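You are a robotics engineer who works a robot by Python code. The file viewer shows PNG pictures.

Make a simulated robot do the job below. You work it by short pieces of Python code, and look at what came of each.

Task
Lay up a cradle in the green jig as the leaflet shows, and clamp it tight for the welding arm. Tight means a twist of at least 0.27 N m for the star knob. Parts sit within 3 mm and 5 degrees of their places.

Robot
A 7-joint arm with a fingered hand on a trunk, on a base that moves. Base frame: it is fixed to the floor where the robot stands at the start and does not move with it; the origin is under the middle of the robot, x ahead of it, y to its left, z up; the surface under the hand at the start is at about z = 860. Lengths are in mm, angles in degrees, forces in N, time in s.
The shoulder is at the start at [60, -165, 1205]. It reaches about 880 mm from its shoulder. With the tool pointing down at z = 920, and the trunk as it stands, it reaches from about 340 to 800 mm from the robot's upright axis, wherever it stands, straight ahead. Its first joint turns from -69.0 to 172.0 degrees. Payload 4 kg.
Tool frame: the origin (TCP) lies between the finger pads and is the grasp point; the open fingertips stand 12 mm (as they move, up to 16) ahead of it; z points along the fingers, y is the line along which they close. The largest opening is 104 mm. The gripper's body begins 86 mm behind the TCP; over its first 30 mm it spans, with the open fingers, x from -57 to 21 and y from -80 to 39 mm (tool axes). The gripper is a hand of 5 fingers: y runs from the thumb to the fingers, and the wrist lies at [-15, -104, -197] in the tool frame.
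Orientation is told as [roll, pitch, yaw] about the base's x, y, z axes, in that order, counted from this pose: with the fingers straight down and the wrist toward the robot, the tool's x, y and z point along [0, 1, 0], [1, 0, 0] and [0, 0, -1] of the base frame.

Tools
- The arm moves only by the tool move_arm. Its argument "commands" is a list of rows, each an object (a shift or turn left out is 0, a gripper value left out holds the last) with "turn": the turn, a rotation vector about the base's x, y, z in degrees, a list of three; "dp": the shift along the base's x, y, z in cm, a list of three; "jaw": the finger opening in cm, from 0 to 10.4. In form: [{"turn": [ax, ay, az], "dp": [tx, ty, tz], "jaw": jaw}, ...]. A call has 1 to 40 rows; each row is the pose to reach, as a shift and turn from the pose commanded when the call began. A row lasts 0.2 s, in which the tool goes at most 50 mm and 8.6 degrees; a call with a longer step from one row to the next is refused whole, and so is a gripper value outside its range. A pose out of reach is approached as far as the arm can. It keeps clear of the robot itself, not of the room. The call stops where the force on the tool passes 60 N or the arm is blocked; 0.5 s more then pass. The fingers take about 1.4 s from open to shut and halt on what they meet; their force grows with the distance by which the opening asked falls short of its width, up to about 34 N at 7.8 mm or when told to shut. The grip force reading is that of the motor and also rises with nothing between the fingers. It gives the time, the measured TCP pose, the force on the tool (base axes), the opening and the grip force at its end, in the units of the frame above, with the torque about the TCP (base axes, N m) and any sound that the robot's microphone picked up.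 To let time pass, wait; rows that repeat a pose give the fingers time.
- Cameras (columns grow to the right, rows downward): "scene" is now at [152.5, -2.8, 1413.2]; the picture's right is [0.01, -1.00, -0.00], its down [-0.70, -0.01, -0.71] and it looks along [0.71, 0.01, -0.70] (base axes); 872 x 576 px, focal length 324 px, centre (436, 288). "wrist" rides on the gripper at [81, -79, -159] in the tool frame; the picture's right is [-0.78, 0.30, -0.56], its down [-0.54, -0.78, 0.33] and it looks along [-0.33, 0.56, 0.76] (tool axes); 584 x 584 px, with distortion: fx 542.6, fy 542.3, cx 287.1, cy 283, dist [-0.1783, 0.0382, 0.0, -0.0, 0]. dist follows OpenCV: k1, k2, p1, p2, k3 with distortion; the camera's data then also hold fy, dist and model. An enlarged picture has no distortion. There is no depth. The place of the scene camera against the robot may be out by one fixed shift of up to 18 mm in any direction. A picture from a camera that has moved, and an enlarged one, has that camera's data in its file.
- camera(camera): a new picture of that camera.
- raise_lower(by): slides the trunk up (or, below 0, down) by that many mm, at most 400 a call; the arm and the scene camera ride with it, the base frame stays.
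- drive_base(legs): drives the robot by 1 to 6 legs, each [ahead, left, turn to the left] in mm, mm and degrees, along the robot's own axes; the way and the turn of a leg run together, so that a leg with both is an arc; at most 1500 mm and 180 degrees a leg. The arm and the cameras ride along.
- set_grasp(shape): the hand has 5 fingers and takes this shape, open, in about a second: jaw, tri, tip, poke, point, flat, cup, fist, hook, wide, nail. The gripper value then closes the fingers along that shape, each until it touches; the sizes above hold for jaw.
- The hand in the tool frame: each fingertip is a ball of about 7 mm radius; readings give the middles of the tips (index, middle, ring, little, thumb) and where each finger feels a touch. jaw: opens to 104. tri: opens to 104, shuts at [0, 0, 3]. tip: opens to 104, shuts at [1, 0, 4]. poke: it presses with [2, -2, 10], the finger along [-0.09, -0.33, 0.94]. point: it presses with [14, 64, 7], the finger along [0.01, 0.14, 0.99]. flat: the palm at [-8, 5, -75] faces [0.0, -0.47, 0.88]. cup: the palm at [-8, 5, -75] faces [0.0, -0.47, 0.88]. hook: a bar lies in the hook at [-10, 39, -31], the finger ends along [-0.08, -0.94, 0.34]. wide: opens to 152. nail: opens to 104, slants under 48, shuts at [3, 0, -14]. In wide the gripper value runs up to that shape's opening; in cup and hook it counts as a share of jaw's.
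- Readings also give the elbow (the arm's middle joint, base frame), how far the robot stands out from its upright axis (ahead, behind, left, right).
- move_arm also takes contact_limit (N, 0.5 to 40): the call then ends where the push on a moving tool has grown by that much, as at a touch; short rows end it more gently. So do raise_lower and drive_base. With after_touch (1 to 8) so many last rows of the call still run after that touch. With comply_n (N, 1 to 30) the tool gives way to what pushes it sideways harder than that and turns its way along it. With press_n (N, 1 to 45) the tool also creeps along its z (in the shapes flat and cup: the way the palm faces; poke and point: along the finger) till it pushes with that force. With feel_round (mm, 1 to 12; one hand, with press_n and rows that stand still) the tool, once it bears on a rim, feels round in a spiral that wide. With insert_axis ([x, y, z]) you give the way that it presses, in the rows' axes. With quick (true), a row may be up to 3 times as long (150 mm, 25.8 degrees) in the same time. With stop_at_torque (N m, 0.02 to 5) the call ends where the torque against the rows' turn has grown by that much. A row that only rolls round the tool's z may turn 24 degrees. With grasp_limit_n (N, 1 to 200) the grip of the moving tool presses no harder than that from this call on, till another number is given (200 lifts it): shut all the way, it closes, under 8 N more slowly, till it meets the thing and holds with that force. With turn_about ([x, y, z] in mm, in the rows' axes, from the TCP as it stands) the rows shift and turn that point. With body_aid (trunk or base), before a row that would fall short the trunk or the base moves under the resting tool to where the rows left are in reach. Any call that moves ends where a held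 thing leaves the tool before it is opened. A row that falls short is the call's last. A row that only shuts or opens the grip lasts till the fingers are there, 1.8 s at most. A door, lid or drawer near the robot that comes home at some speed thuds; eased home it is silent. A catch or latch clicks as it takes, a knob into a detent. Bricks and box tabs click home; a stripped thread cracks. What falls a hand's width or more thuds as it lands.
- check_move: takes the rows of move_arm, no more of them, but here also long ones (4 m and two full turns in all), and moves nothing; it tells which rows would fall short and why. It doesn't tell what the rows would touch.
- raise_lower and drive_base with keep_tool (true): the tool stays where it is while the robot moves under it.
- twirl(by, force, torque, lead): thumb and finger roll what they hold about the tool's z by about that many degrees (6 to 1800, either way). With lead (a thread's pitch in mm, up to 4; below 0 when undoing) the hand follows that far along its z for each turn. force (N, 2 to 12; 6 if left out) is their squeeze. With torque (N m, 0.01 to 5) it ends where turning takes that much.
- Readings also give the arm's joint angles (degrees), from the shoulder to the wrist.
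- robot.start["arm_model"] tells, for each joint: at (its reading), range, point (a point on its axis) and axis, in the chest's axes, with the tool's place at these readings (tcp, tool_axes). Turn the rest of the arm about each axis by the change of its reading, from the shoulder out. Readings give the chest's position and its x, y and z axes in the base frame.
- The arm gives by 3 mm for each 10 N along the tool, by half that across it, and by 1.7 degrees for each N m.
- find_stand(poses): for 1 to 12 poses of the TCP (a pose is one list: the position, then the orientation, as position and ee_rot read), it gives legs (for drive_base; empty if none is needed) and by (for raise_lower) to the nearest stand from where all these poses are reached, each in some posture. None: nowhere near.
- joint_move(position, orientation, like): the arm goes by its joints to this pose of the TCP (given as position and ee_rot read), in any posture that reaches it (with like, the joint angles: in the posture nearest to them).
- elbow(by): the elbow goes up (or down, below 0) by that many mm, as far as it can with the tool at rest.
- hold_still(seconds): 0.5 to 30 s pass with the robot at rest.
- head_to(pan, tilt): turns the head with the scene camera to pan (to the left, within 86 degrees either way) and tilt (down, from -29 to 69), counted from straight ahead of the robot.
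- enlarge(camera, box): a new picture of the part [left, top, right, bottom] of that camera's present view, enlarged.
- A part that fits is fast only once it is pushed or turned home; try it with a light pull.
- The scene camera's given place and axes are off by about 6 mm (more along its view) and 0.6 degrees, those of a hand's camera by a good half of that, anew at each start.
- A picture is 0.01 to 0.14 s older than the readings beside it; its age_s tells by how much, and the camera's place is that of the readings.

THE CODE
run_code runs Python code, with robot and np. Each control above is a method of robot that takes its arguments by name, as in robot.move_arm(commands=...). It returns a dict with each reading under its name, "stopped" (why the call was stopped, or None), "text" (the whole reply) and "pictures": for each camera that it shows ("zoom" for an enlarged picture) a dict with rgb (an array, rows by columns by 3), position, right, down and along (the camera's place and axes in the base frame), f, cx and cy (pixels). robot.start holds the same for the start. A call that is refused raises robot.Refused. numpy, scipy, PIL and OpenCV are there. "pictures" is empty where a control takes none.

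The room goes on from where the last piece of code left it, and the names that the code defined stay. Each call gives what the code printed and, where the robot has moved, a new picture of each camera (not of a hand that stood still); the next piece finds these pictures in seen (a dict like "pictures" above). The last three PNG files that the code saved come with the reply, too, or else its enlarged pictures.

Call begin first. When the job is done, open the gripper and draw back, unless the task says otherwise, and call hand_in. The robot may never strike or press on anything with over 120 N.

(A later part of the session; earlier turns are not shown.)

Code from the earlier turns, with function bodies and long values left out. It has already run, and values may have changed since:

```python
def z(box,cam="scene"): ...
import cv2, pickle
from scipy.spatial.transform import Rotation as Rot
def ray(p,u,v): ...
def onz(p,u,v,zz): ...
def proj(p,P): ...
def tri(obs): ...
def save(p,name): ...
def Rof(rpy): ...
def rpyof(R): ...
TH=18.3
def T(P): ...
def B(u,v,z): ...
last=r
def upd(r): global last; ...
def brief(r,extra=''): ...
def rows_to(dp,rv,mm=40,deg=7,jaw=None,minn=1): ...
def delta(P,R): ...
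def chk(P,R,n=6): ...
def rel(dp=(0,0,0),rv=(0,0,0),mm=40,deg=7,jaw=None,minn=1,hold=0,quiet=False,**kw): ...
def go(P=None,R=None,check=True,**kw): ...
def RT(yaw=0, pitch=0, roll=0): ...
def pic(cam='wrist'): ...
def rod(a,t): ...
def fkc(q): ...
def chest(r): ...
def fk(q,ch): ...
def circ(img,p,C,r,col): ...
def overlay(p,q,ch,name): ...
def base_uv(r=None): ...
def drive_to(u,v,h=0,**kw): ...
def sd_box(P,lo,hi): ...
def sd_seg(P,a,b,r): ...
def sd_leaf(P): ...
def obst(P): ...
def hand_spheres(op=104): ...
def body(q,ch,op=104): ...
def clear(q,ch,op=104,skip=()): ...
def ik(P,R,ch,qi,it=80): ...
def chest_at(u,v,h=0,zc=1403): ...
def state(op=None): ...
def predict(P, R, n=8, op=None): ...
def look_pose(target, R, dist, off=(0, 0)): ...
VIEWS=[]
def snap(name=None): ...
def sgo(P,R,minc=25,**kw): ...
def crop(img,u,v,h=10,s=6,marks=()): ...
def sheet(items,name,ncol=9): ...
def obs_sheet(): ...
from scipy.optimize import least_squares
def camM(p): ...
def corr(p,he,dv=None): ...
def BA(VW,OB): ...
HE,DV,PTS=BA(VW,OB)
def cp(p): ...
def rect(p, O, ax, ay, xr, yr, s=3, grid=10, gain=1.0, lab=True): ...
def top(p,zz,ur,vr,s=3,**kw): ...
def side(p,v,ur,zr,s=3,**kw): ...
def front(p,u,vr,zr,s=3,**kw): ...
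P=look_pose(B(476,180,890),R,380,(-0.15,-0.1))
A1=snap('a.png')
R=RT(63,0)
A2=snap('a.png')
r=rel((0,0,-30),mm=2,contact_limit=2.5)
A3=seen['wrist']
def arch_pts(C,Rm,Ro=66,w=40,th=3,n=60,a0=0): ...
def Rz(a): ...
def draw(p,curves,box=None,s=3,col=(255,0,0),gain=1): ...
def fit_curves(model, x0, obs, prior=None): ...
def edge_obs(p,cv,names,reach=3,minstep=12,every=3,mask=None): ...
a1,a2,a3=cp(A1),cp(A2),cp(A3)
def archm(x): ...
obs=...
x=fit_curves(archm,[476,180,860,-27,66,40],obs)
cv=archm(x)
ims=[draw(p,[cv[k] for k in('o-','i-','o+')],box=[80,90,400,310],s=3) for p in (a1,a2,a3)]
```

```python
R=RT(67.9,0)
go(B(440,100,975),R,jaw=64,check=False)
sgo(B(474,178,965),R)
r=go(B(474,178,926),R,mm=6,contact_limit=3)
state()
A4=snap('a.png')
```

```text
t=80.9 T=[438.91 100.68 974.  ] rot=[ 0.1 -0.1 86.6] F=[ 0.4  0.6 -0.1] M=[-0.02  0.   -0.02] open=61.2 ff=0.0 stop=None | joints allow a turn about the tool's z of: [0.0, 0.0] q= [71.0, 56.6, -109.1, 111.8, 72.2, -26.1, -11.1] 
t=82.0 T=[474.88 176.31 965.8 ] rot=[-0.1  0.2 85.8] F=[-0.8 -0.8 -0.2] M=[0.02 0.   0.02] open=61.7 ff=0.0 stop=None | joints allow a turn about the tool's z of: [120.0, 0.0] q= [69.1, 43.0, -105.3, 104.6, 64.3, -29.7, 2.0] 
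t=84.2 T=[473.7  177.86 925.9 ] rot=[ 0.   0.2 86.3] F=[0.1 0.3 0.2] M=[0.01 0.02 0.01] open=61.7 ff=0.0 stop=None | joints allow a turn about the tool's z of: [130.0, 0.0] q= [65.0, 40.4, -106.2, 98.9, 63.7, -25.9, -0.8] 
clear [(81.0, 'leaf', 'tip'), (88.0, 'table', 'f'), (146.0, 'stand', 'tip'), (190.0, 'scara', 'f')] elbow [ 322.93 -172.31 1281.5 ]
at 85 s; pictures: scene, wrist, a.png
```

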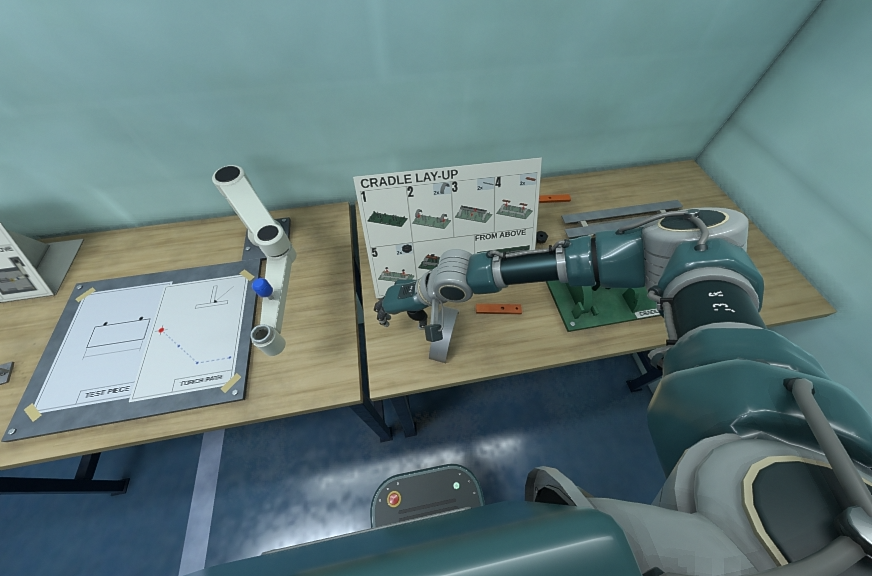

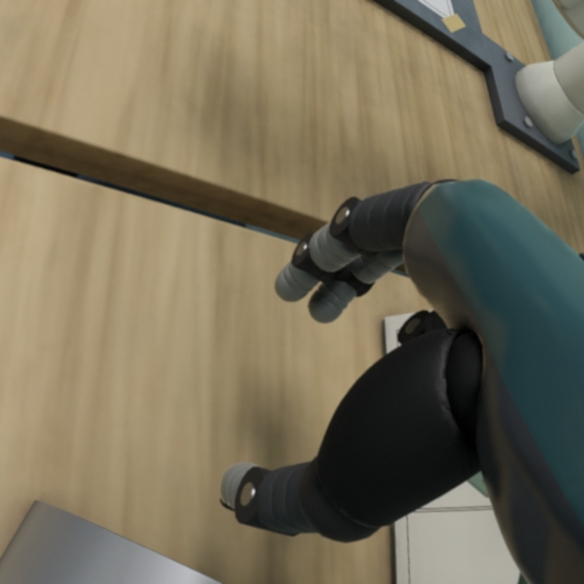

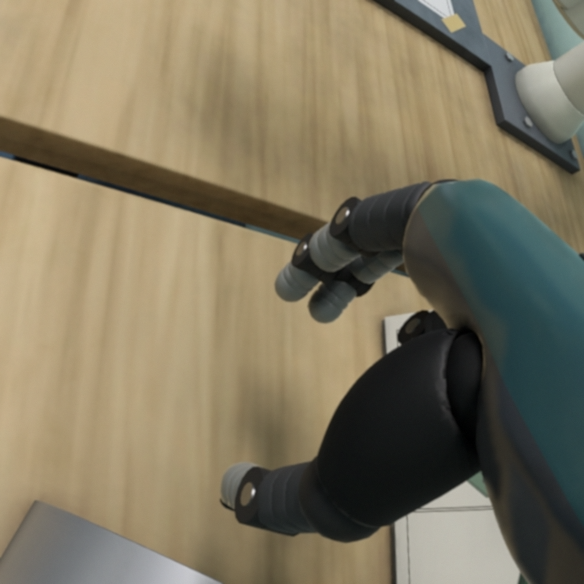

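```python
r=rel((0,0,90),mm=20)
R=RT(63,15);P=look_pose(B(450,80,890),R,380,(-0.15,-0.1));print(T(P))
sgo(P,R);A5=snap('a.png');state()
```

```text
t=86.1 T=[ 472.94  178.42 1014.6 ] rot=[-0.1  0.  86.4] F=[-0.2 -0.3  0.7] M=[0.   0.   0.01] open=61.7 ff=0.1 stop=None | joints allow a turn about the tool's z of: [160.0, -180.0] q= [73.9, 45.3, -103.7, 110.1, 68.0, -34.0, 2.2] 
[ 423.66  -19.28 1065.96]
t=87.8 T=[ 425.75  -19.99 1065.9 ] rot=[ 0.1 14.8 81.2] F=[0.3 0.2 0.5] M=[ 0.02 -0.01 -0.01] open=61.7 ff=0.1 stop=None | joints allow a turn about the tool's z of: [150.0, -180.0] q= [84.7, 72.3, -106.1, 119.7, 84.1, -51.3, -16.8] 
clear [(184.0, 'leaf', 'tip'), (218.0, 'table', 'f'), (266.0, 'stand', 'tip'), (391.0, 'scara', 'f')] elbow [ 198.7  -287.43 1386.8 ]
at 88 s; pictures: scene, wrist, a.png
```

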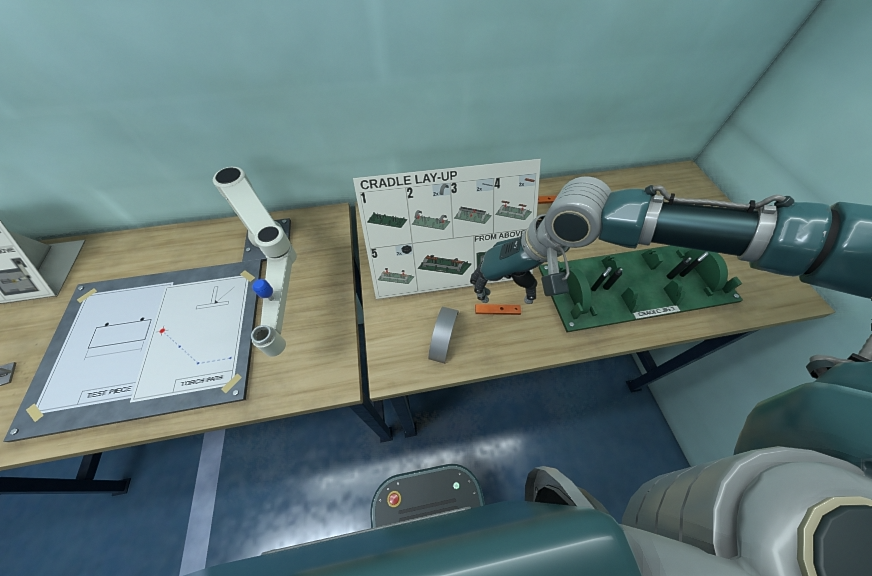

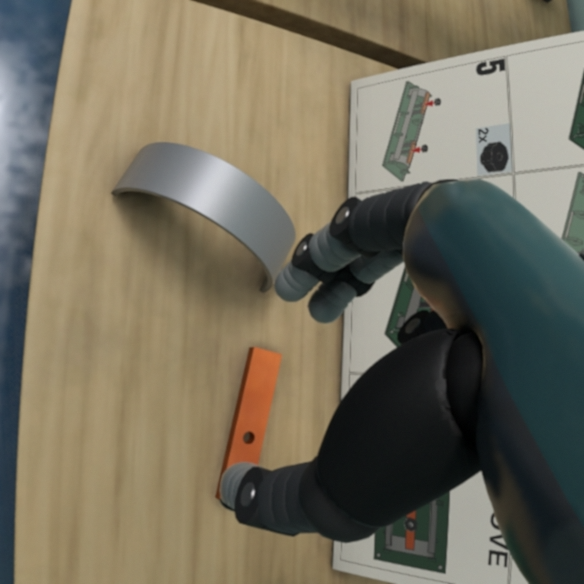

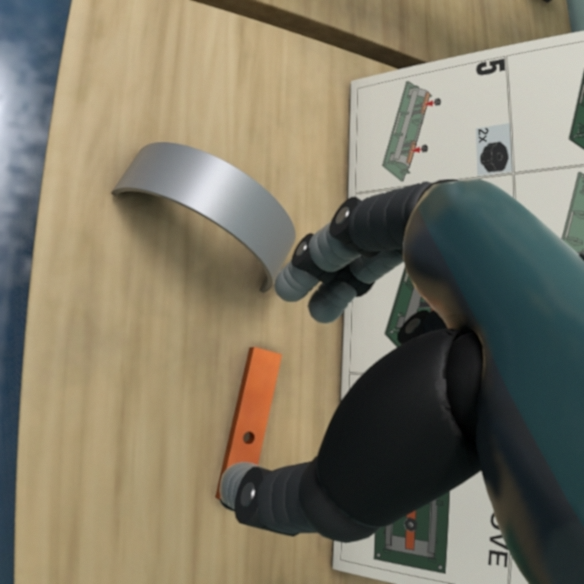

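```python
a5=cp(A5)
ARo,AW=67.0,40.0
def archm4(x):
    c=arch_pts(B(x[0],x[1],x[2]),Rz(TH+x[3]),ARo,AW,3.3);c['f1']=c['o-'][-1:];c['f0']=c['o-'][:1];return c
obs=[(a5,'f1',111,192),(a5,'o+',165,142),(a5,'o+',215,157),(a5,'o+',260,185),(a5,'o+',290,218),(a5,'i-',160,197),(a5,'i-',210,218),(a5,'i-',250,249),(a5,'f0',267,291)]
x=fit_curves(archm4,[450,80,861,-27],obs,prior=np.array([1e3,1e3,0.3,1e3]))
cv=archm4(x);save(draw(a5,[cv[k] for k in('o-','i-','o+')],s=4),'a.png')
XA=x
R=RT(90+x[3],0)
sgo(B(x[0],x[1],965),R)
A6=snap();save(draw(cp(A6),[cv[k] for k in('o-','i-','o+')],s=2),'b.png')
```

```text
fit [459.97  88.74 861.07 -25.43] rms 1.47
t=89.6 T=[457.54  86.93 966.9 ] rot=[ 0.1  0.3 83.3] F=[-0.7  0.4  0.4] M=[0.01 0.02 0.02] open=61.3 ff=0.1 stop=None | joints allow a turn about the tool's z of: [0.0, 0.0] q= [71.9, 56.4, -109.8, 108.9, 73.5, -25.0, -10.2]
at 90 s; pictures: scene, wrist, a.png, b.png
```

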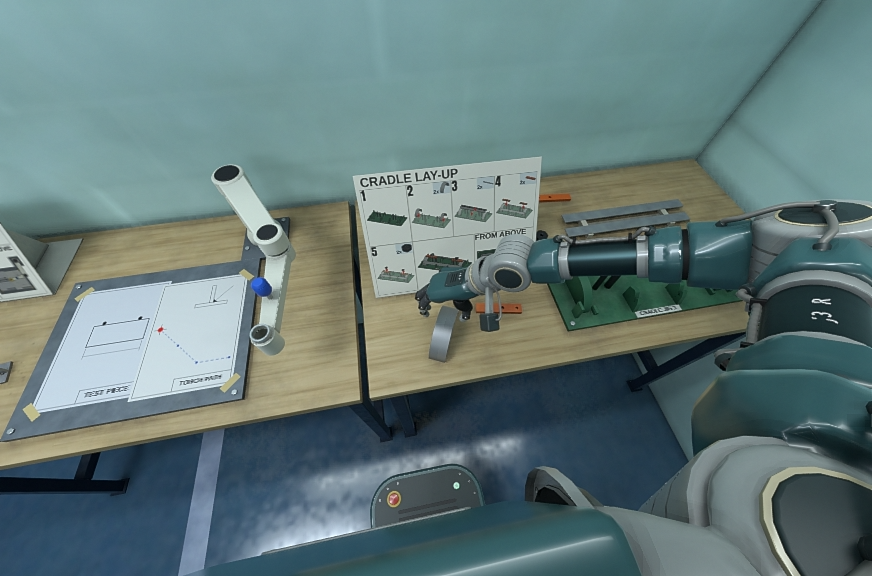

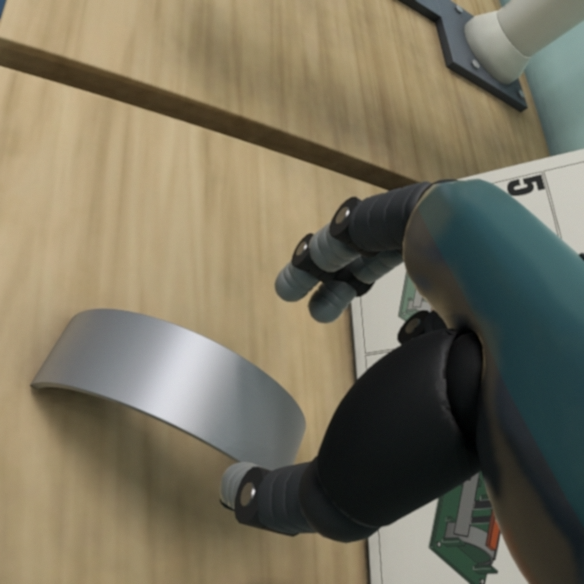

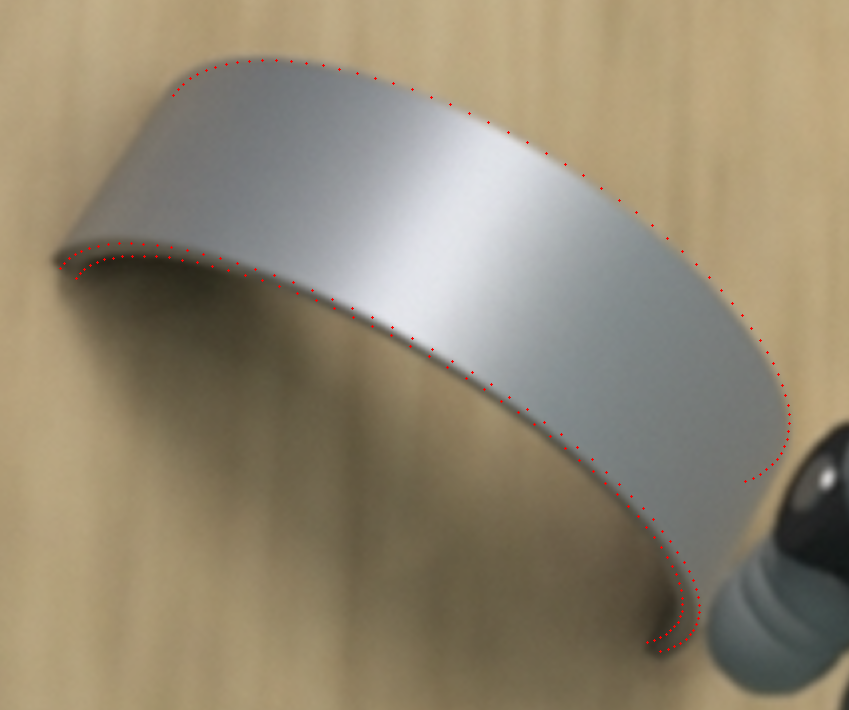

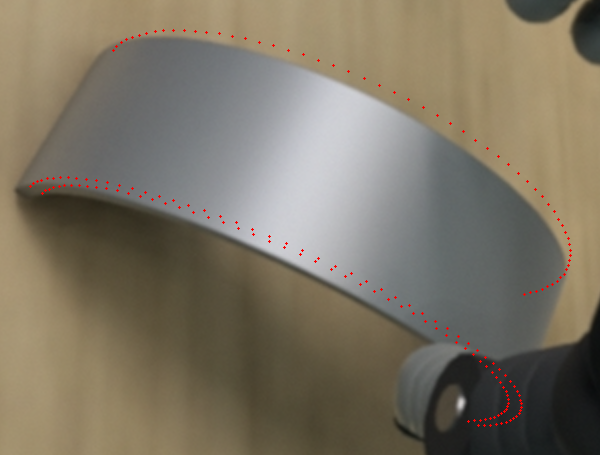

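```python
a6=cp(A6)
def archm6(x):
    c=arch_pts(B(x[0],x[1],x[2]),Rz(TH+x[3]),x[4],x[5],3.3);c['f1']=c['o-'][-1:];c['f0']=c['o-'][:1];return c
obs6=[(a6,'f1',30.5,385),(a6,'o+',105,308.5),(a6,'o+',160,319),(a6,'o+',220,344),(a6,'o+',280,385),(a6,'o+',302,414),(a6,'i-',100,397),(a6,'i-',160,422),(a6,'i-',220,452)]
x=fit_curves(archm6,[460,88,861,-25,67,40],obs+obs6)
cv=archm6(x)
e=edge_obs(a5,cv,['o+'],mask=lambda u,v:135<u<293 and v<230)+edge_obs(a6,cv,['o+'],mask=lambda u,v:80<u<303 and v<415)
e+=[(a5,'f1',110.5,192),(a6,'f1',30.5,385),(a5,'f0',266.5,291)]
e+=[o for o in obs+obs6 if o[1]=='i-']
x=fit_curves(archm6,x,e);cv=archm6(x)
save(draw(a5,[cv[k] for k in('o-','i-','o+')],s=4),'a.png');save(draw(a6,[cv[k] for k in('o-','i-','o+')],s=3),'b.png')
```

```text
fit [451.82  82.31 879.17 -25.94  65.12  36.4 ] rms 2.43
fit [450.02  80.41 885.92 -26.52  64.68  35.75] rms 1.85
at 90 s; pictures: a.png, b.png
```

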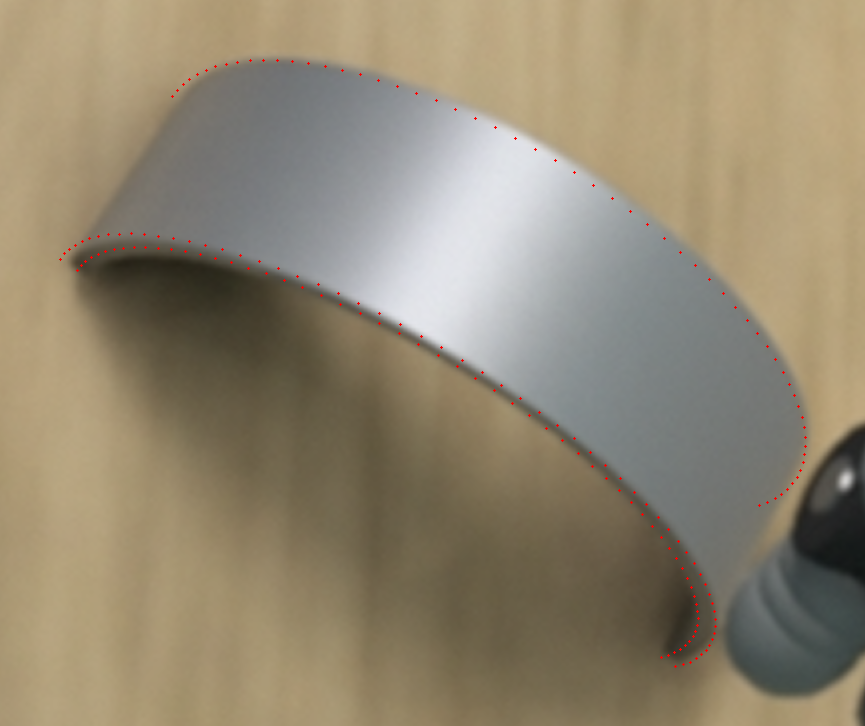

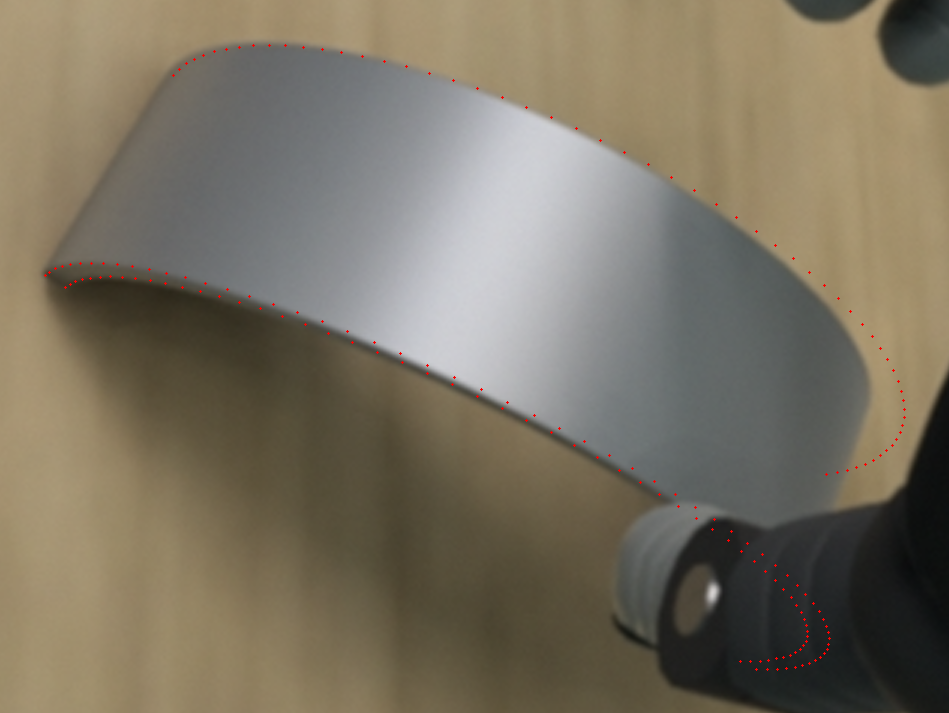

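```python
def shift_between(p,q,zz,ur,vr,s=2):
    a=top(p,zz,ur,vr,s,grid=0).astype(np.float32).mean(2);b=top(q,zz,ur,vr,s,grid=0).astype(np.float32).mean(2)
    a-=cv2.GaussianBlur(a,(0,0),8);b-=cv2.GaussianBlur(b,(0,0),8);m=8*s
    c=cv2.matchTemplate(b,a[m:-m,m:-m],cv2.TM_CCOEFF_NORMED);j,i=np.unravel_index(c.argmax(),c.shape)
    return (-(j-m)/s,-(i-m)/s,round(float(c.max()),2))
ims=[top(cp(p),860,(340,620),(40,320),1.8) for p in (A1,A2,A3,A4,A5,A6)]
save(np.vstack([np.hstack(ims[:3]),np.hstack(ims[3:])]),'a.png')
for p in (A1,A2,A4,A5,A6):
    r=p['r'];Rr=Rof(r['ee_rot']);print(Rr.T@(p['position']-np.array(r['position'])),p['age_s'],T(r['position']),T(fk(r['joint angles'],chest(r))[0]))
```

```text
[  80.86  -78.5  -158.21] 0.028 [ 450.     79.42 1066.7 ] [ 448.54   83.   1067.24]
[  81.16  -78.03 -159.86] 0.024 [439.25  89.29 959.5 ] [437.65  92.56 960.56]
[  80.74  -78.43 -158.73] 0.021 [473.51 177.92 925.9 ] [472.67 179.66 926.55]
[  81.4   -79.19 -160.85] 0.032 [ 425.38  -20.19 1065.7 ] [ 422.47  -18.51 1068.06]
[  81.49  -79.25 -159.85] 0.037 [457.    88.17 965.8 ] [454.28  91.55 967.8 ]
at 90 s; pictures: a.png
```

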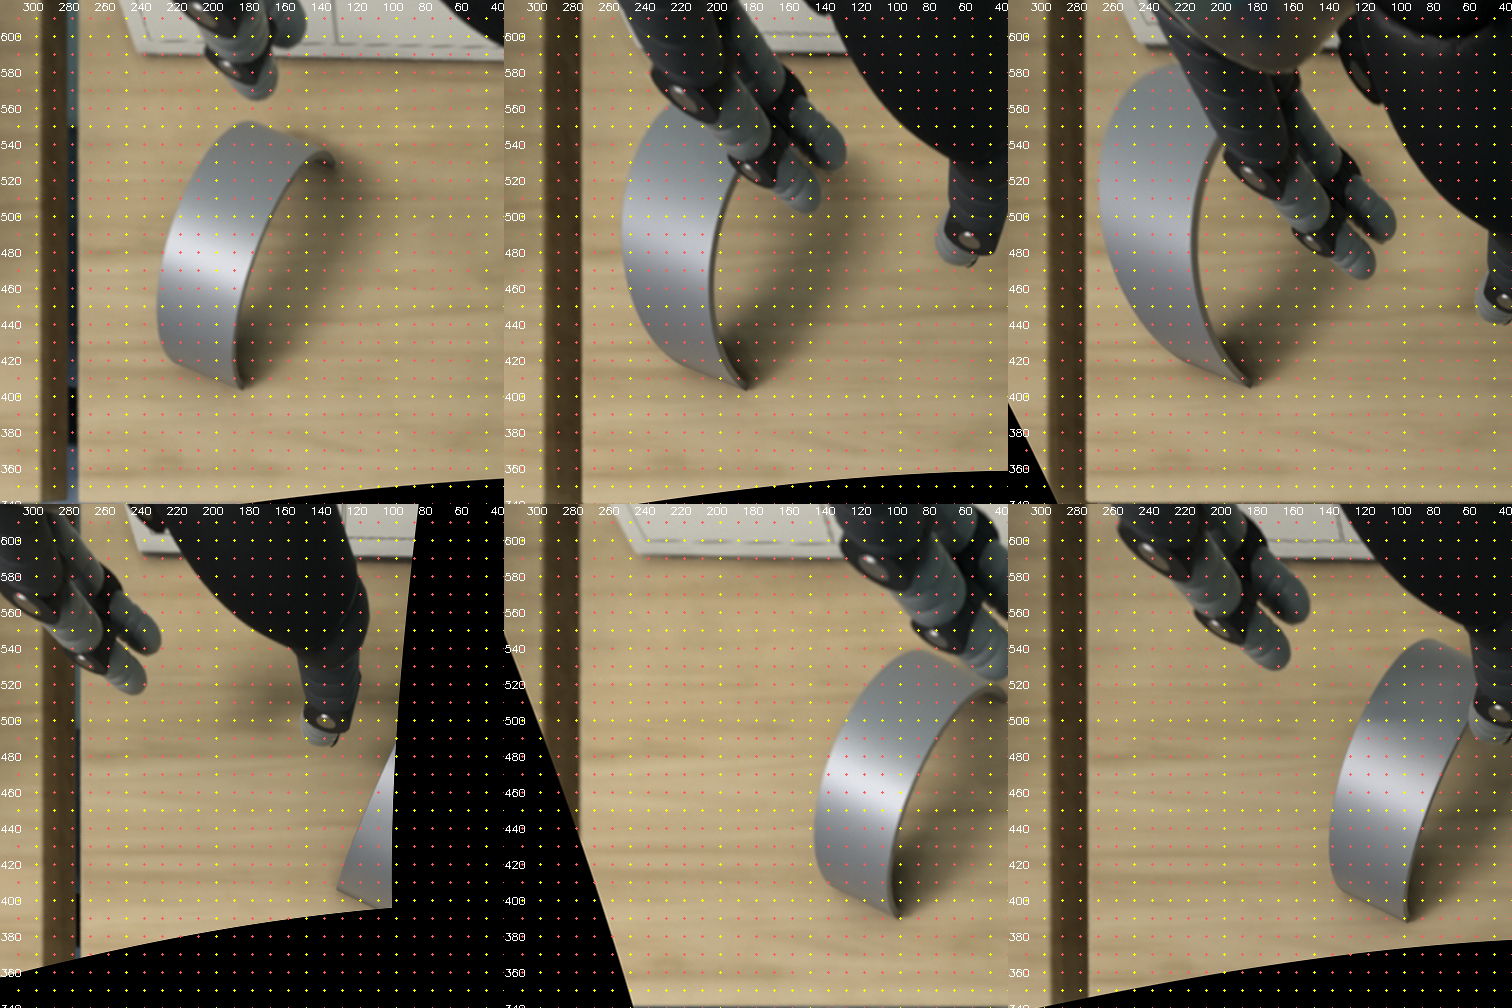

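```python
x=fit_curves(archm4,[458,86,860.5,-25.5],obs6,prior=np.array([1e3,1e3,0.2,1e3]));cv=archm4(x)
save(draw(a6,[cv[k] for k in('o-','i-','o+')],s=3),'a.png')
R=RT(90+x[3],0)
r=go(B(x[0],x[1],926),R,mm=6,contact_limit=3)
A7=snap();save(draw(cp(A7),[cv[k] for k in('o-','i-','o+')],s=2),'b.png')
```

```text
fit [456.95  86.38 860.56 -25.96] rms 0.66
t=92.1 T=[458.33  86.46 925.5 ] rot=[-0.1 -0.4 82.3] F=[-0.3  0.3  0.8] M=[0.02 0.03 0.01] open=61.3 ff=0.1 stop=None | joints allow a turn about the tool's z of: [0.0, 0.0] q= [66.5, 53.8, -109.8, 103.6, 70.5, -20.1, -9.9]
at 93 s; pictures: scene, wrist, a.png, b.png
```

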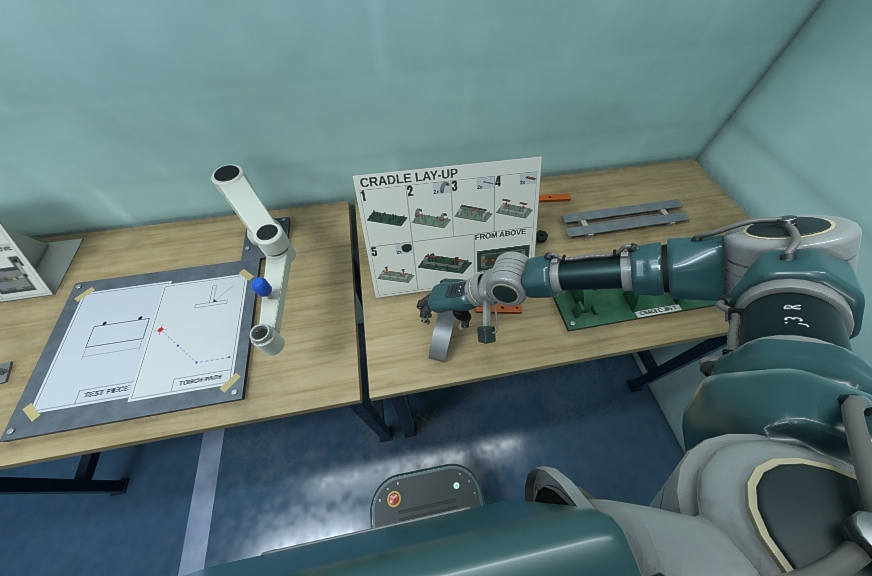

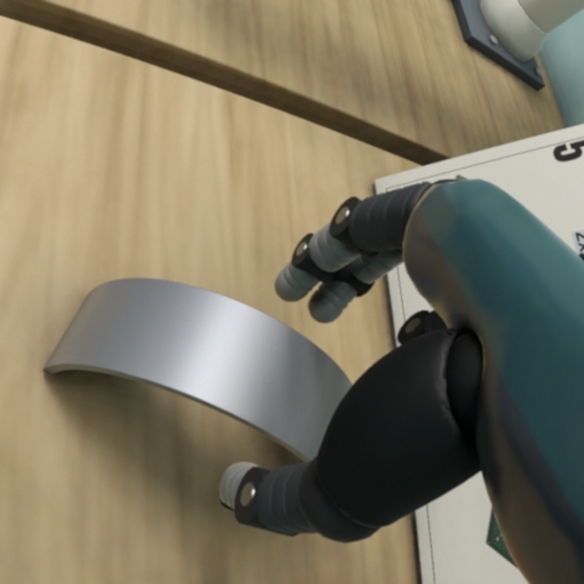

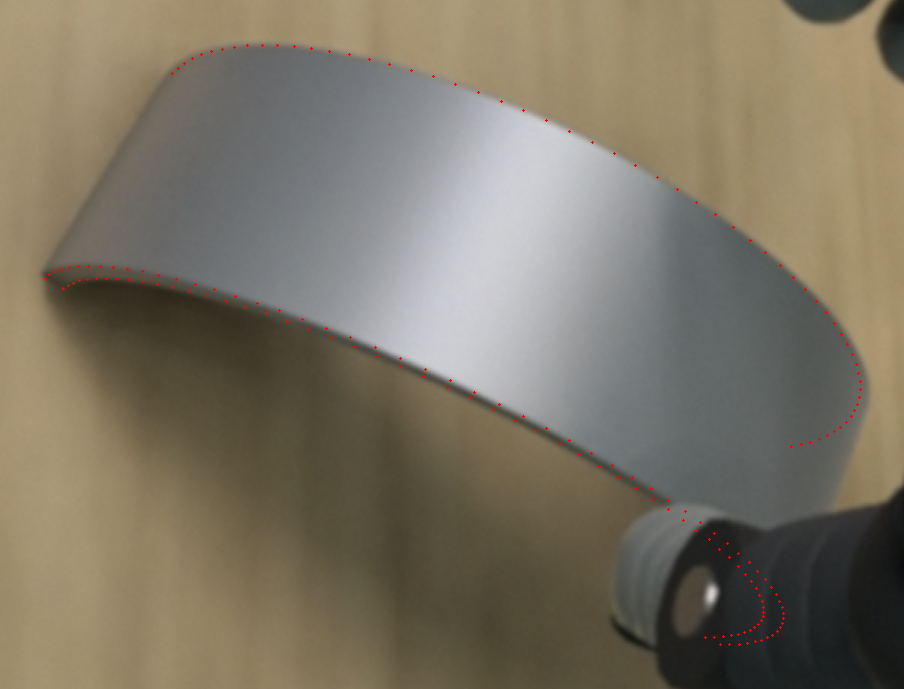

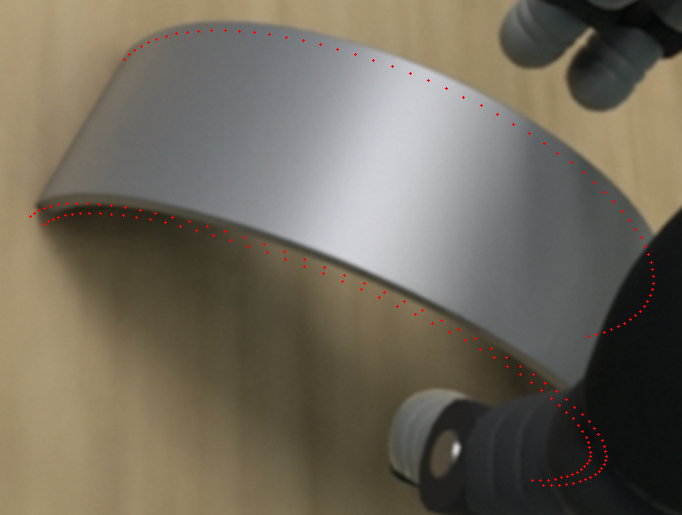

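```python
r=rel(jaw=0,hold=1,grasp_limit_n=15);print(r['fingertips'])
A8=snap('a.png')
r=rel((0,0,25),mm=8,hold=2);print(r['fingertips'])
A9=snap('b.png')
```

```text
t=95.5 T=[457.73  86.24 925.7 ] rot=[-0.1 -0.5 82.3] F=[-0.3 -0.6 -0.8] M=[-0.01 -0.01  0.01] open=29.8 ff=15.0 stop=None | mean force: [0.07, 0.15, 0.08] | touch: [[7.5, 14.2, 0.7], [-9.6, 14.2, -0.8], None, None, [0.6, -21.1, -20.3]] | joints allow a turn about the tool's z of: [0.0, 0.0] q= [66.5, 54.0, -109.8, 103.8, 70.3, -20.1, -9.8] 
[[7.7, 18.7, 3.1], [-9.0, 19.2, 3.0], [-24.7, -5.1, -65.8], [-36.9, -5.8, -70.1], [0.6, -16.8, 1.0]]
t=97.5 T=[458.83  87.03 952.  ] rot=[-0.1 -0.5 82.3] F=[ 0.7  0.3 -4.3] M=[0.07 0.03 0.  ] open=4.5 ff=14.7 stop=None | mean force: [0.12, 0.01, -2.19] | touch: [[7.7, 2.1, -4.3], None, None, None, [3.4, -13.6, -31.9]] | joints allow a turn about the tool's z of: [0.0, 0.0] q= [68.8, 55.9, -108.8, 107.2, 71.2, -22.9, -9.3] 
[[8.1, 4.3, 3.0], [-9.3, 2.9, 2.5], [-25.5, -4.3, -67.0], [-37.3, -5.0, -69.7], [0.4, -4.4, 0.2]]
at 98 s; pictures: scene, wrist, a.png, b.png
```

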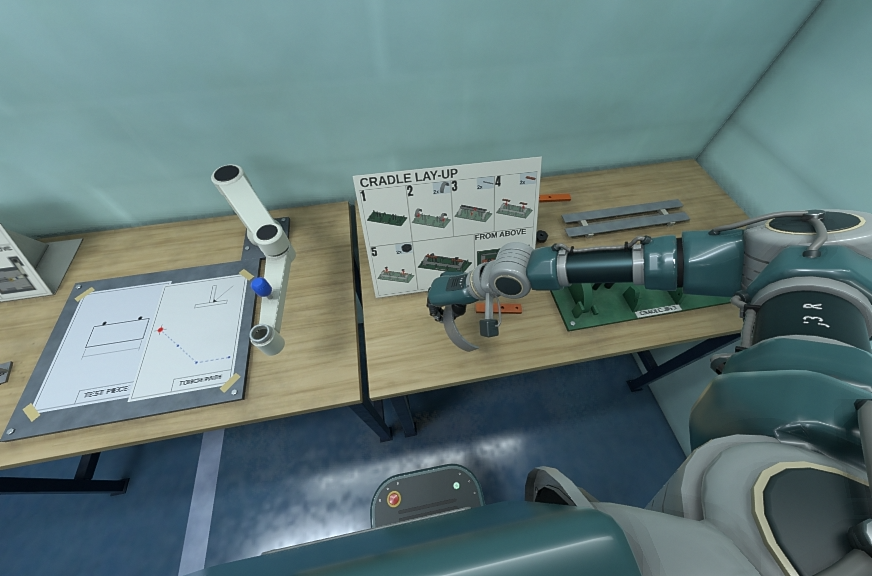

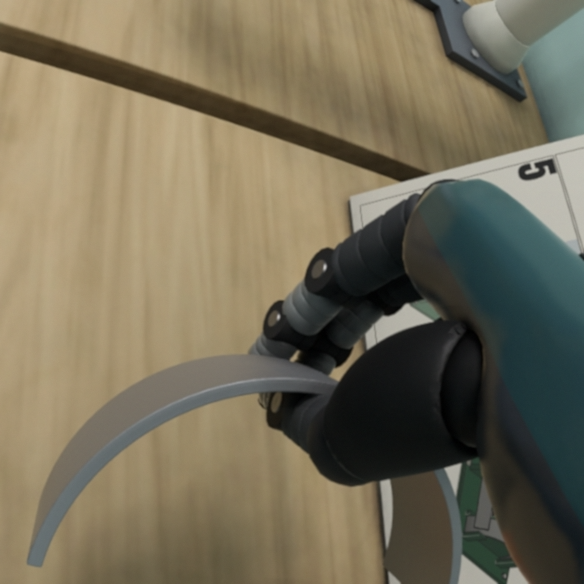

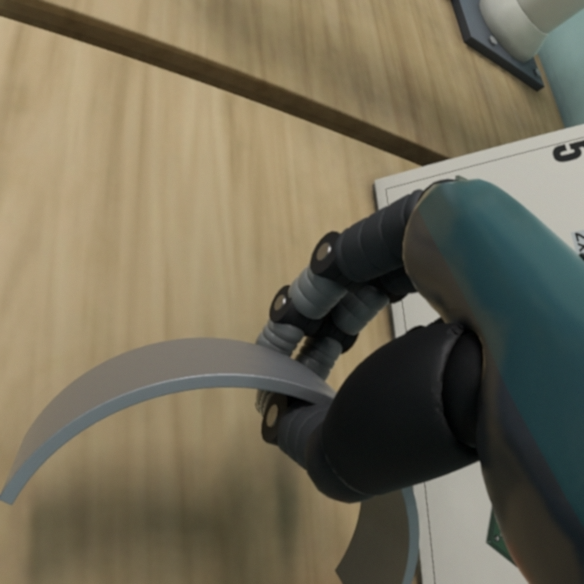

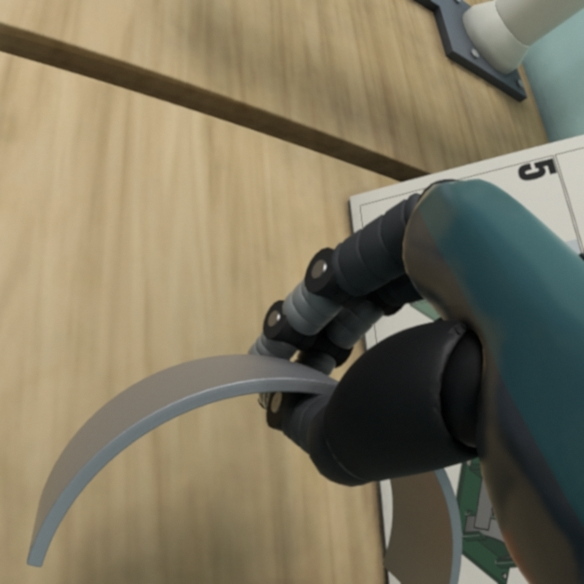

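```python
A10=snap();a10=cp(A10)
def toolcam(p):
    # corrected camera expressed in the tool frame (fixed mount)
    q=dict(p);q.update(TC);return q
# mean mounting from all views
Cs=[];Os=[]
for p in VIEWS:
    r=p['r'];Rr=Rof(r['ee_rot']);Cs.append(Rr.T@camM(p));Os.append(Rr.T@(p['position']-np.array(r['position'])))
a_,_,b_=np.linalg.svd(np.mean(Cs,0));Cm=a_@b_;Om=np.mean(Os,0);print(Cm.T,Om,np.std(Os,0))
TC0=dict(position=Om,right=Cm[:,0],down=Cm[:,1],along=Cm[:,2])
TC={k:v for k,v in corr(TC0,HE).items()}
t10=toolcam(A10)
def archt(x):
    Rm=Rot.from_rotvec(x[3:6],degrees=True).as_matrix()@np.diag([-1,1,-1.])
    c=arch_pts(x[:3]-Rm@np.array([0,0,65.]),Rm,ARo,AW,3.3)
    for k in list(c): c[k+'0']=c[k][:1];c[k+'1']=c[k][-1:]
    return c
obs=[(t10,'o-0',27,563),(t10,'i-0',43,567)]+[(t10,'o-',*q) for q in ((50,519),(100,453),(160,409),(220,385),(280,377),(330,383),(462,545))]+[(t10,'o+',*q) for q in ((45,485),(100,408),(160,373),(230,355),(290,362))]+[(t10,'i+',*q) for q in ((388,545),)]
xh=fit_curves(archt,[0,-6,-20,60,0,0],obs);cv=archt(xh)
save(draw(t10,[cv[k] for k in('o-','i-','o+','i+')],box=[0,300,500,584],s=2.2),'a.png')
print(last['touch'],last['opening'],last['finger_force'])
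```

```text
[[-0.78  0.3  -0.56]
 [-0.53 -0.78  0.33]
 [-0.33  0.56  0.76]] [  81.    -78.09 -159.22] [0.77 0.7  0.97]
fit [-25.86 -43.75  -4.35  15.23  79.02  11.79] rms 69.14
[[8.3, 2.2, -3.9], None, None, None, [3.6, -13.9, -33.1]] 4.2 14.9
at 99 s; pictures: scene, wrist, a.png
```

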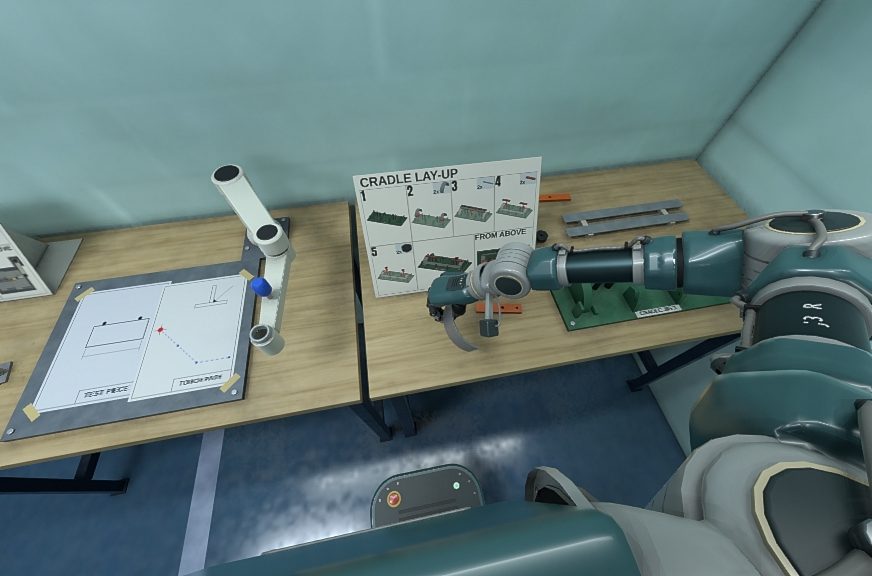

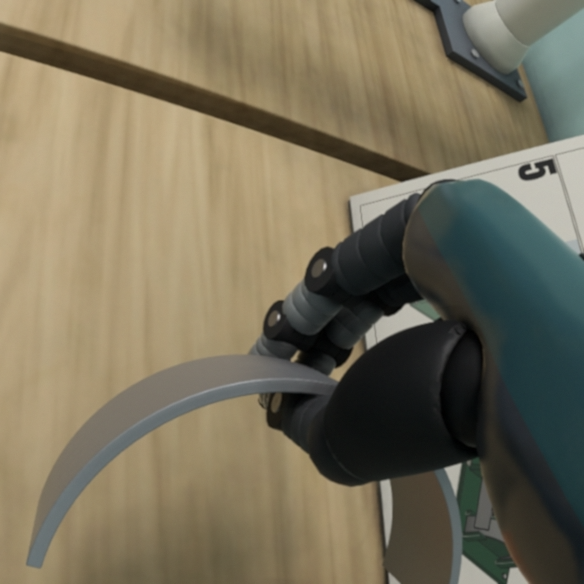

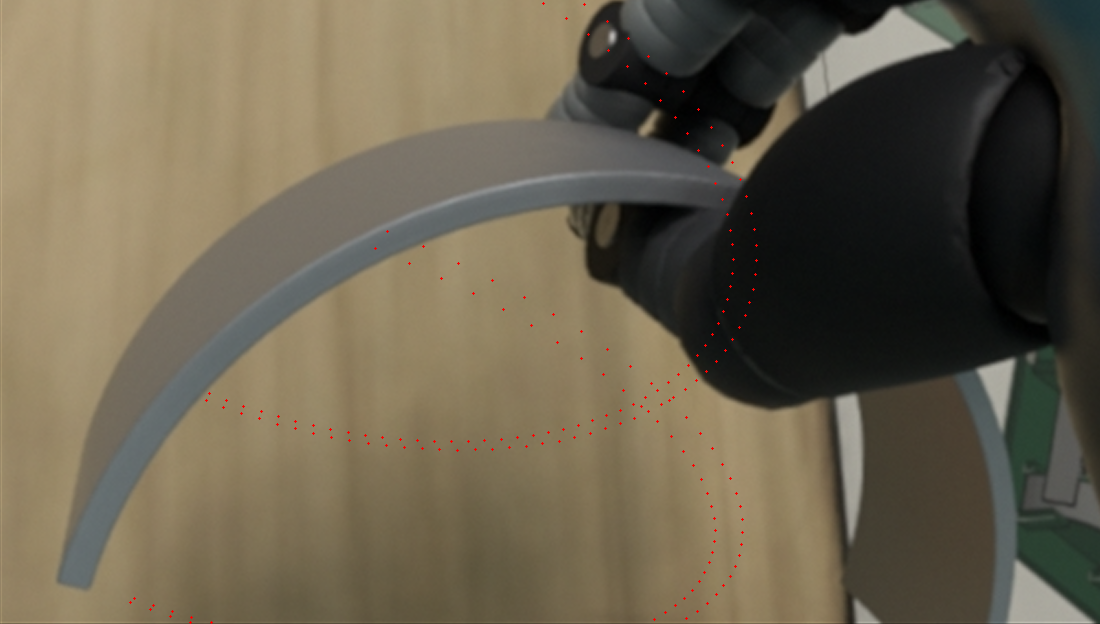

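```python
obs=[(t10,'o-1',26,564),(t10,'i-1',41,568)]+[(t10,'o-',*q) for q in ((47,519),(100,453),(160,409),(220,386),(280,377),(330,383),(462,545))]+[(t10,'o+',*q) for q in ((45,485),(100,408),(160,373),(230,355),(290,360))]+[(t10,'i+',*q) for q in ((392,500),)]+[(t10,'i+0',383,564)]
xh=fit_curves(archt,[0,-6,-20,60,0,0],obs);cv=archt(xh)
save(draw(t10,[cv[k] for k in('o-','i-','o+','i+')],box=[0,300,500,584],s=2.2),'a.png')
def arch_tool(xh):
    Rm=Rot.from_rotvec(xh[3:6],degrees=True).as_matrix()@np.diag([-1,1,-1.]);return xh[:3]-Rm@np.array([0,0,65.]),Rm
Ct,Rt=arch_tool(xh)
for yaw in (-26,0,-50):
    Rw=Rz(TH+yaw);R=Rw@Rt.T;P=B(460,110,900)-R@Ct
    print(yaw,T(P),rpyof(R),chk(P,R)[:150],predict(P,R,op=20))
```

```text
fit [  1.37  -6.72 -27.05  63.55 -13.51  -5.82] rms 0.79
-26 [471.   134.96 959.09] [ 29.38 -60.92  58.24] every row is in reach ([(37.0, 'table', 'wrist', 8), (112.0, 'leaf', 'tip', 8), (178.0, 'stand', 'tip', 8)], array([   5.69,   34.26,  -34.74,   73.29,  160.98,  -57.82, -118.67]))
0 [458.94 137.26 959.09] [ 29.38 -60.92  84.24] every row is in reach ([(36.0, 'table', 'wrist', 8), (92.0, 'leaf', 'wrist', 8), (157.0, 'stand', 'wrist', 8)], array([  28.65,   33.46,  -59.42,   52.92,  162.87,  -82.4 , -114.34]))
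-50 [480.2  128.33 959.09] [ 29.38 -60.92  34.24] every row is in reach ([(44.0, 'table', 'wrist', 8), (113.0, 'leaf', 'tip', 8), (179.0, 'stand', 'tip', 8)], array([ 30.72,  48.  , -93.75,  85.71,  65.56,  59.11,  -2.8 ]))
at 99 s; pictures: scene, wrist, a.png
```

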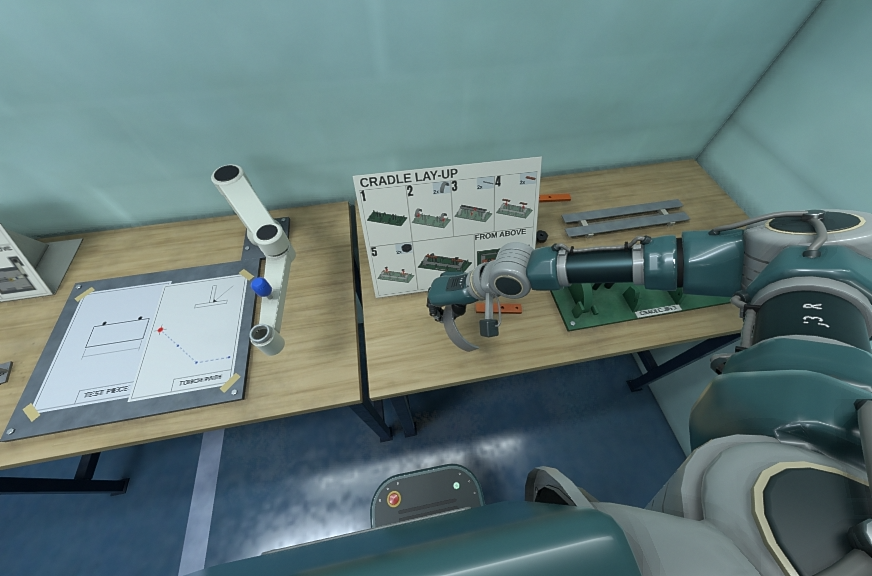

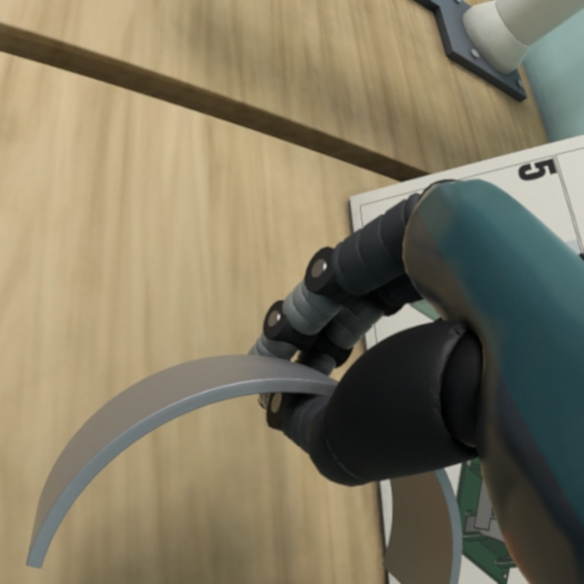

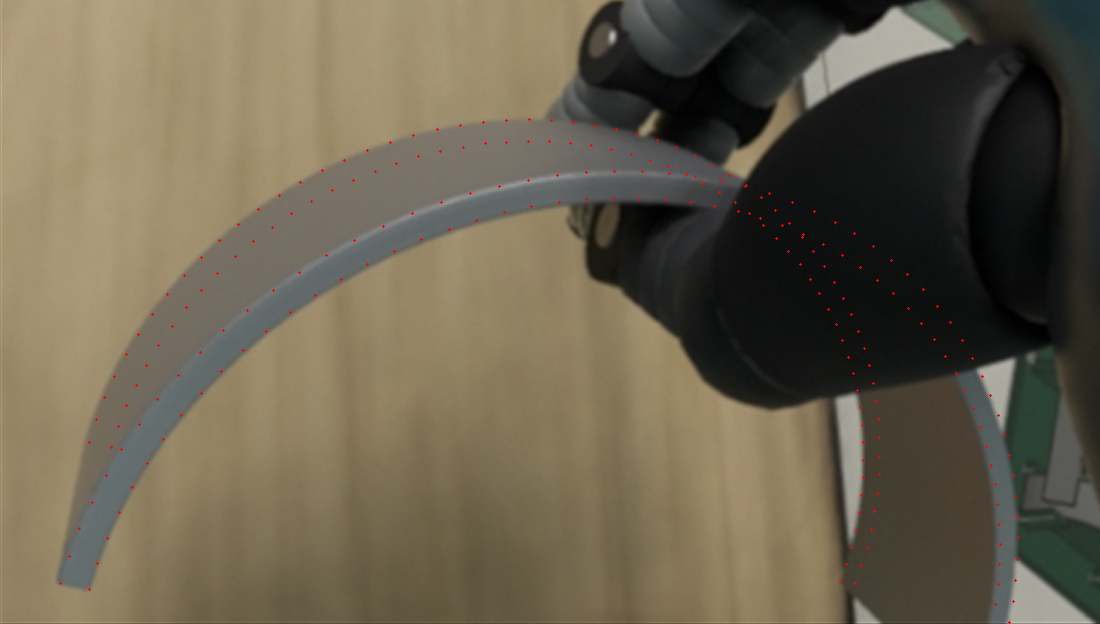

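```python
def Rx(a): return Rot.from_euler('x',a,degrees=True).as_matrix()
def Ry(a): return Rot.from_euler('y',a,degrees=True).as_matrix()
Rw=Rz(TH-45)@Rx(-8);R=Rw@Rt.T
P=B(455,130,895)-R@Ct
print(T(P),rpyof(R),chk(P,R)[:150],predict(P,R,op=20))
print('wrist',T(P+R@np.array([-15,-104,-197.])))
rel((0,0,15),mm=8)
sgo(P,R,mm=10,deg=3);state()
A11=snap()
```

```text
[479.15 155.65 949.72] [ 23.91 -53.48  43.85] every row is in reach ([(65.0, 'table', 'wrist', 8), (107.0, 'leaf', 'tip', 8), (172.0, 'stand', 'tip', 8)], array([ 32.64,  48.23, -92.67,  89.35,  65.13,  46.3 ,  -2.9 ]))
wrist [337.49 -15.77 969.7 ]
t=99.4 T=[457.28  86.81 968.3 ] rot=[-0.1 -0.5 82.3] F=[ 0.1  0.5 -3.1] M=[ 0.1  -0.01  0.03] open=4.3 ff=14.8 stop=None | touch: [[7.8, 1.7, -3.9], None, None, None, [2.7, -13.7, -31.6]] | joints allow a turn about the tool's z of: [0.0, 0.0] q= [70.2, 57.1, -108.2, 109.2, 71.8, -24.5, -9.0] 
t=104.7 T=[481.09 155.93 947.  ] rot=[ 24.  -52.9  43.7] F=[ 0.6 -0.2 -2.4] M=[ 0.09 -0.01 -0.01] open=1.7 ff=15.4 stop=None | touch: [[7.2, 0.6, -4.2], None, None, None, [3.5, -11.6, -29.9]] | joints allow a turn about the tool's z of: [90.0, -160.0] q= [33.5, 47.7, -93.7, 88.3, 65.4, 46.4, -2.2] 
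clear [(66.0, 'table', 'wrist'), (104.0, 'leaf', 'tip'), (169.0, 'stand', 'tip'), (248.0, 'scara', 'tip')] elbow [ 211.69 -205.78 1196.  ]
at 105 s; pictures: scene, wrist
```

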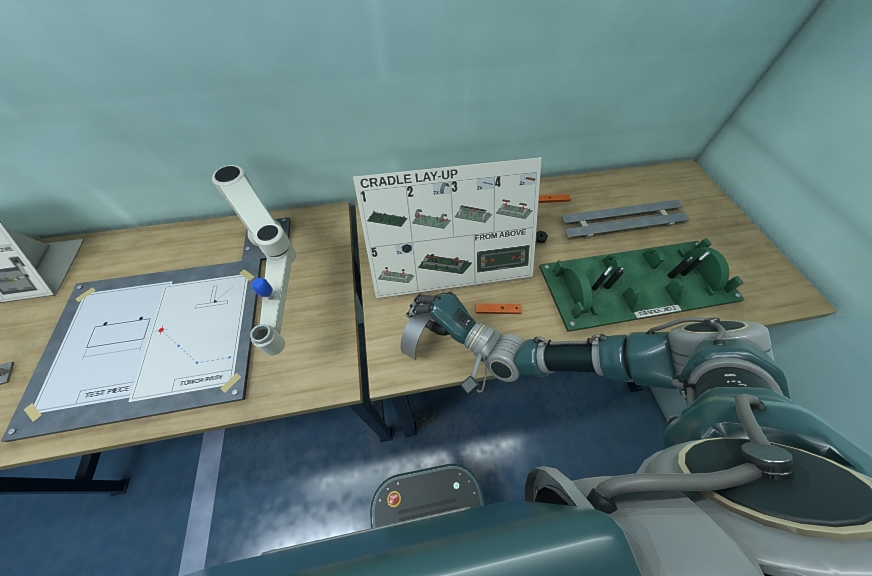

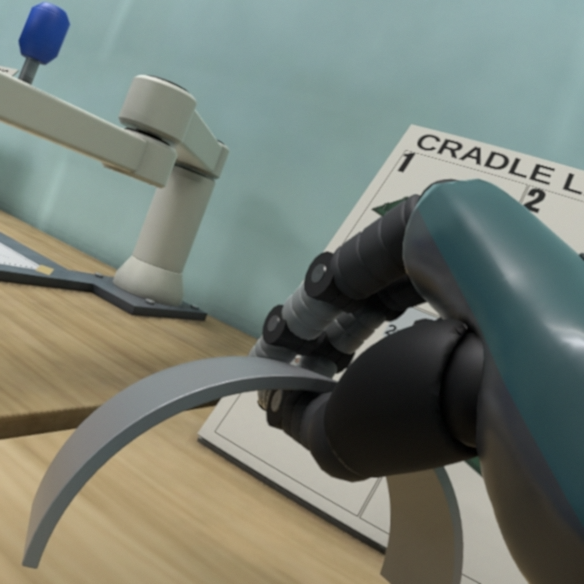

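```python
r=rel((0,0,-22),mm=6,contact_limit=3)
r=rel((0,0,-20),mm=1.5,contact_limit=2.5);state()
A12=snap('a.png')
```

```text
t=106.5 T=[481.25 156.09 926.  ] rot=[ 24.  -52.9  43.7] F=[ 0.7  0.  -3.4] M=[ 0.05 -0.03 -0.03] open=1.7 ff=14.7 stop=None | touch: [[5.4, 1.0, -3.1], None, None, None, [3.0, -12.3, -29.1]] | joints allow a turn about the tool's z of: [100.0, -160.0] q= [32.5, 45.1, -94.3, 83.1, 63.4, 48.7, 0.1] 
t=108.2 T=[480.83 157.38 920.6 ] rot=[ 23.7 -52.9  44. ] F=[-0.2 -0.8 -1.7] M=[ 0.02 -0.06 -0.03] open=1.7 ff=15.1 stop=stopped in row 6: the force on the tool changed by as much as was asked; the commanded pose now lies on the row's line, as far along as the tool got | touch: [[6.4, 1.6, -2.5], None, [-27.4, -11.0, -48.1], None, [3.1, -13.4, -32.1]] | joints allow a turn about the tool's z of: [100.0, -160.0] | stopped in row 6: the force on the tool changed by as much as was asked; the commanded pose now lies on the row's line, as far along as the tool got q= [32.2, 44.3, -94.3, 81.7, 63.0, 49.1, 0.5] 
clear [(39.0, 'table', 'wrist'), (90.0, 'leaf', 'tip'), (157.0, 'stand', 'tip'), (253.0, 'scara', 'tip')] elbow [ 215.39 -189.2  1180.9 ]
at 109 s; pictures: scene, wrist, a.png
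```

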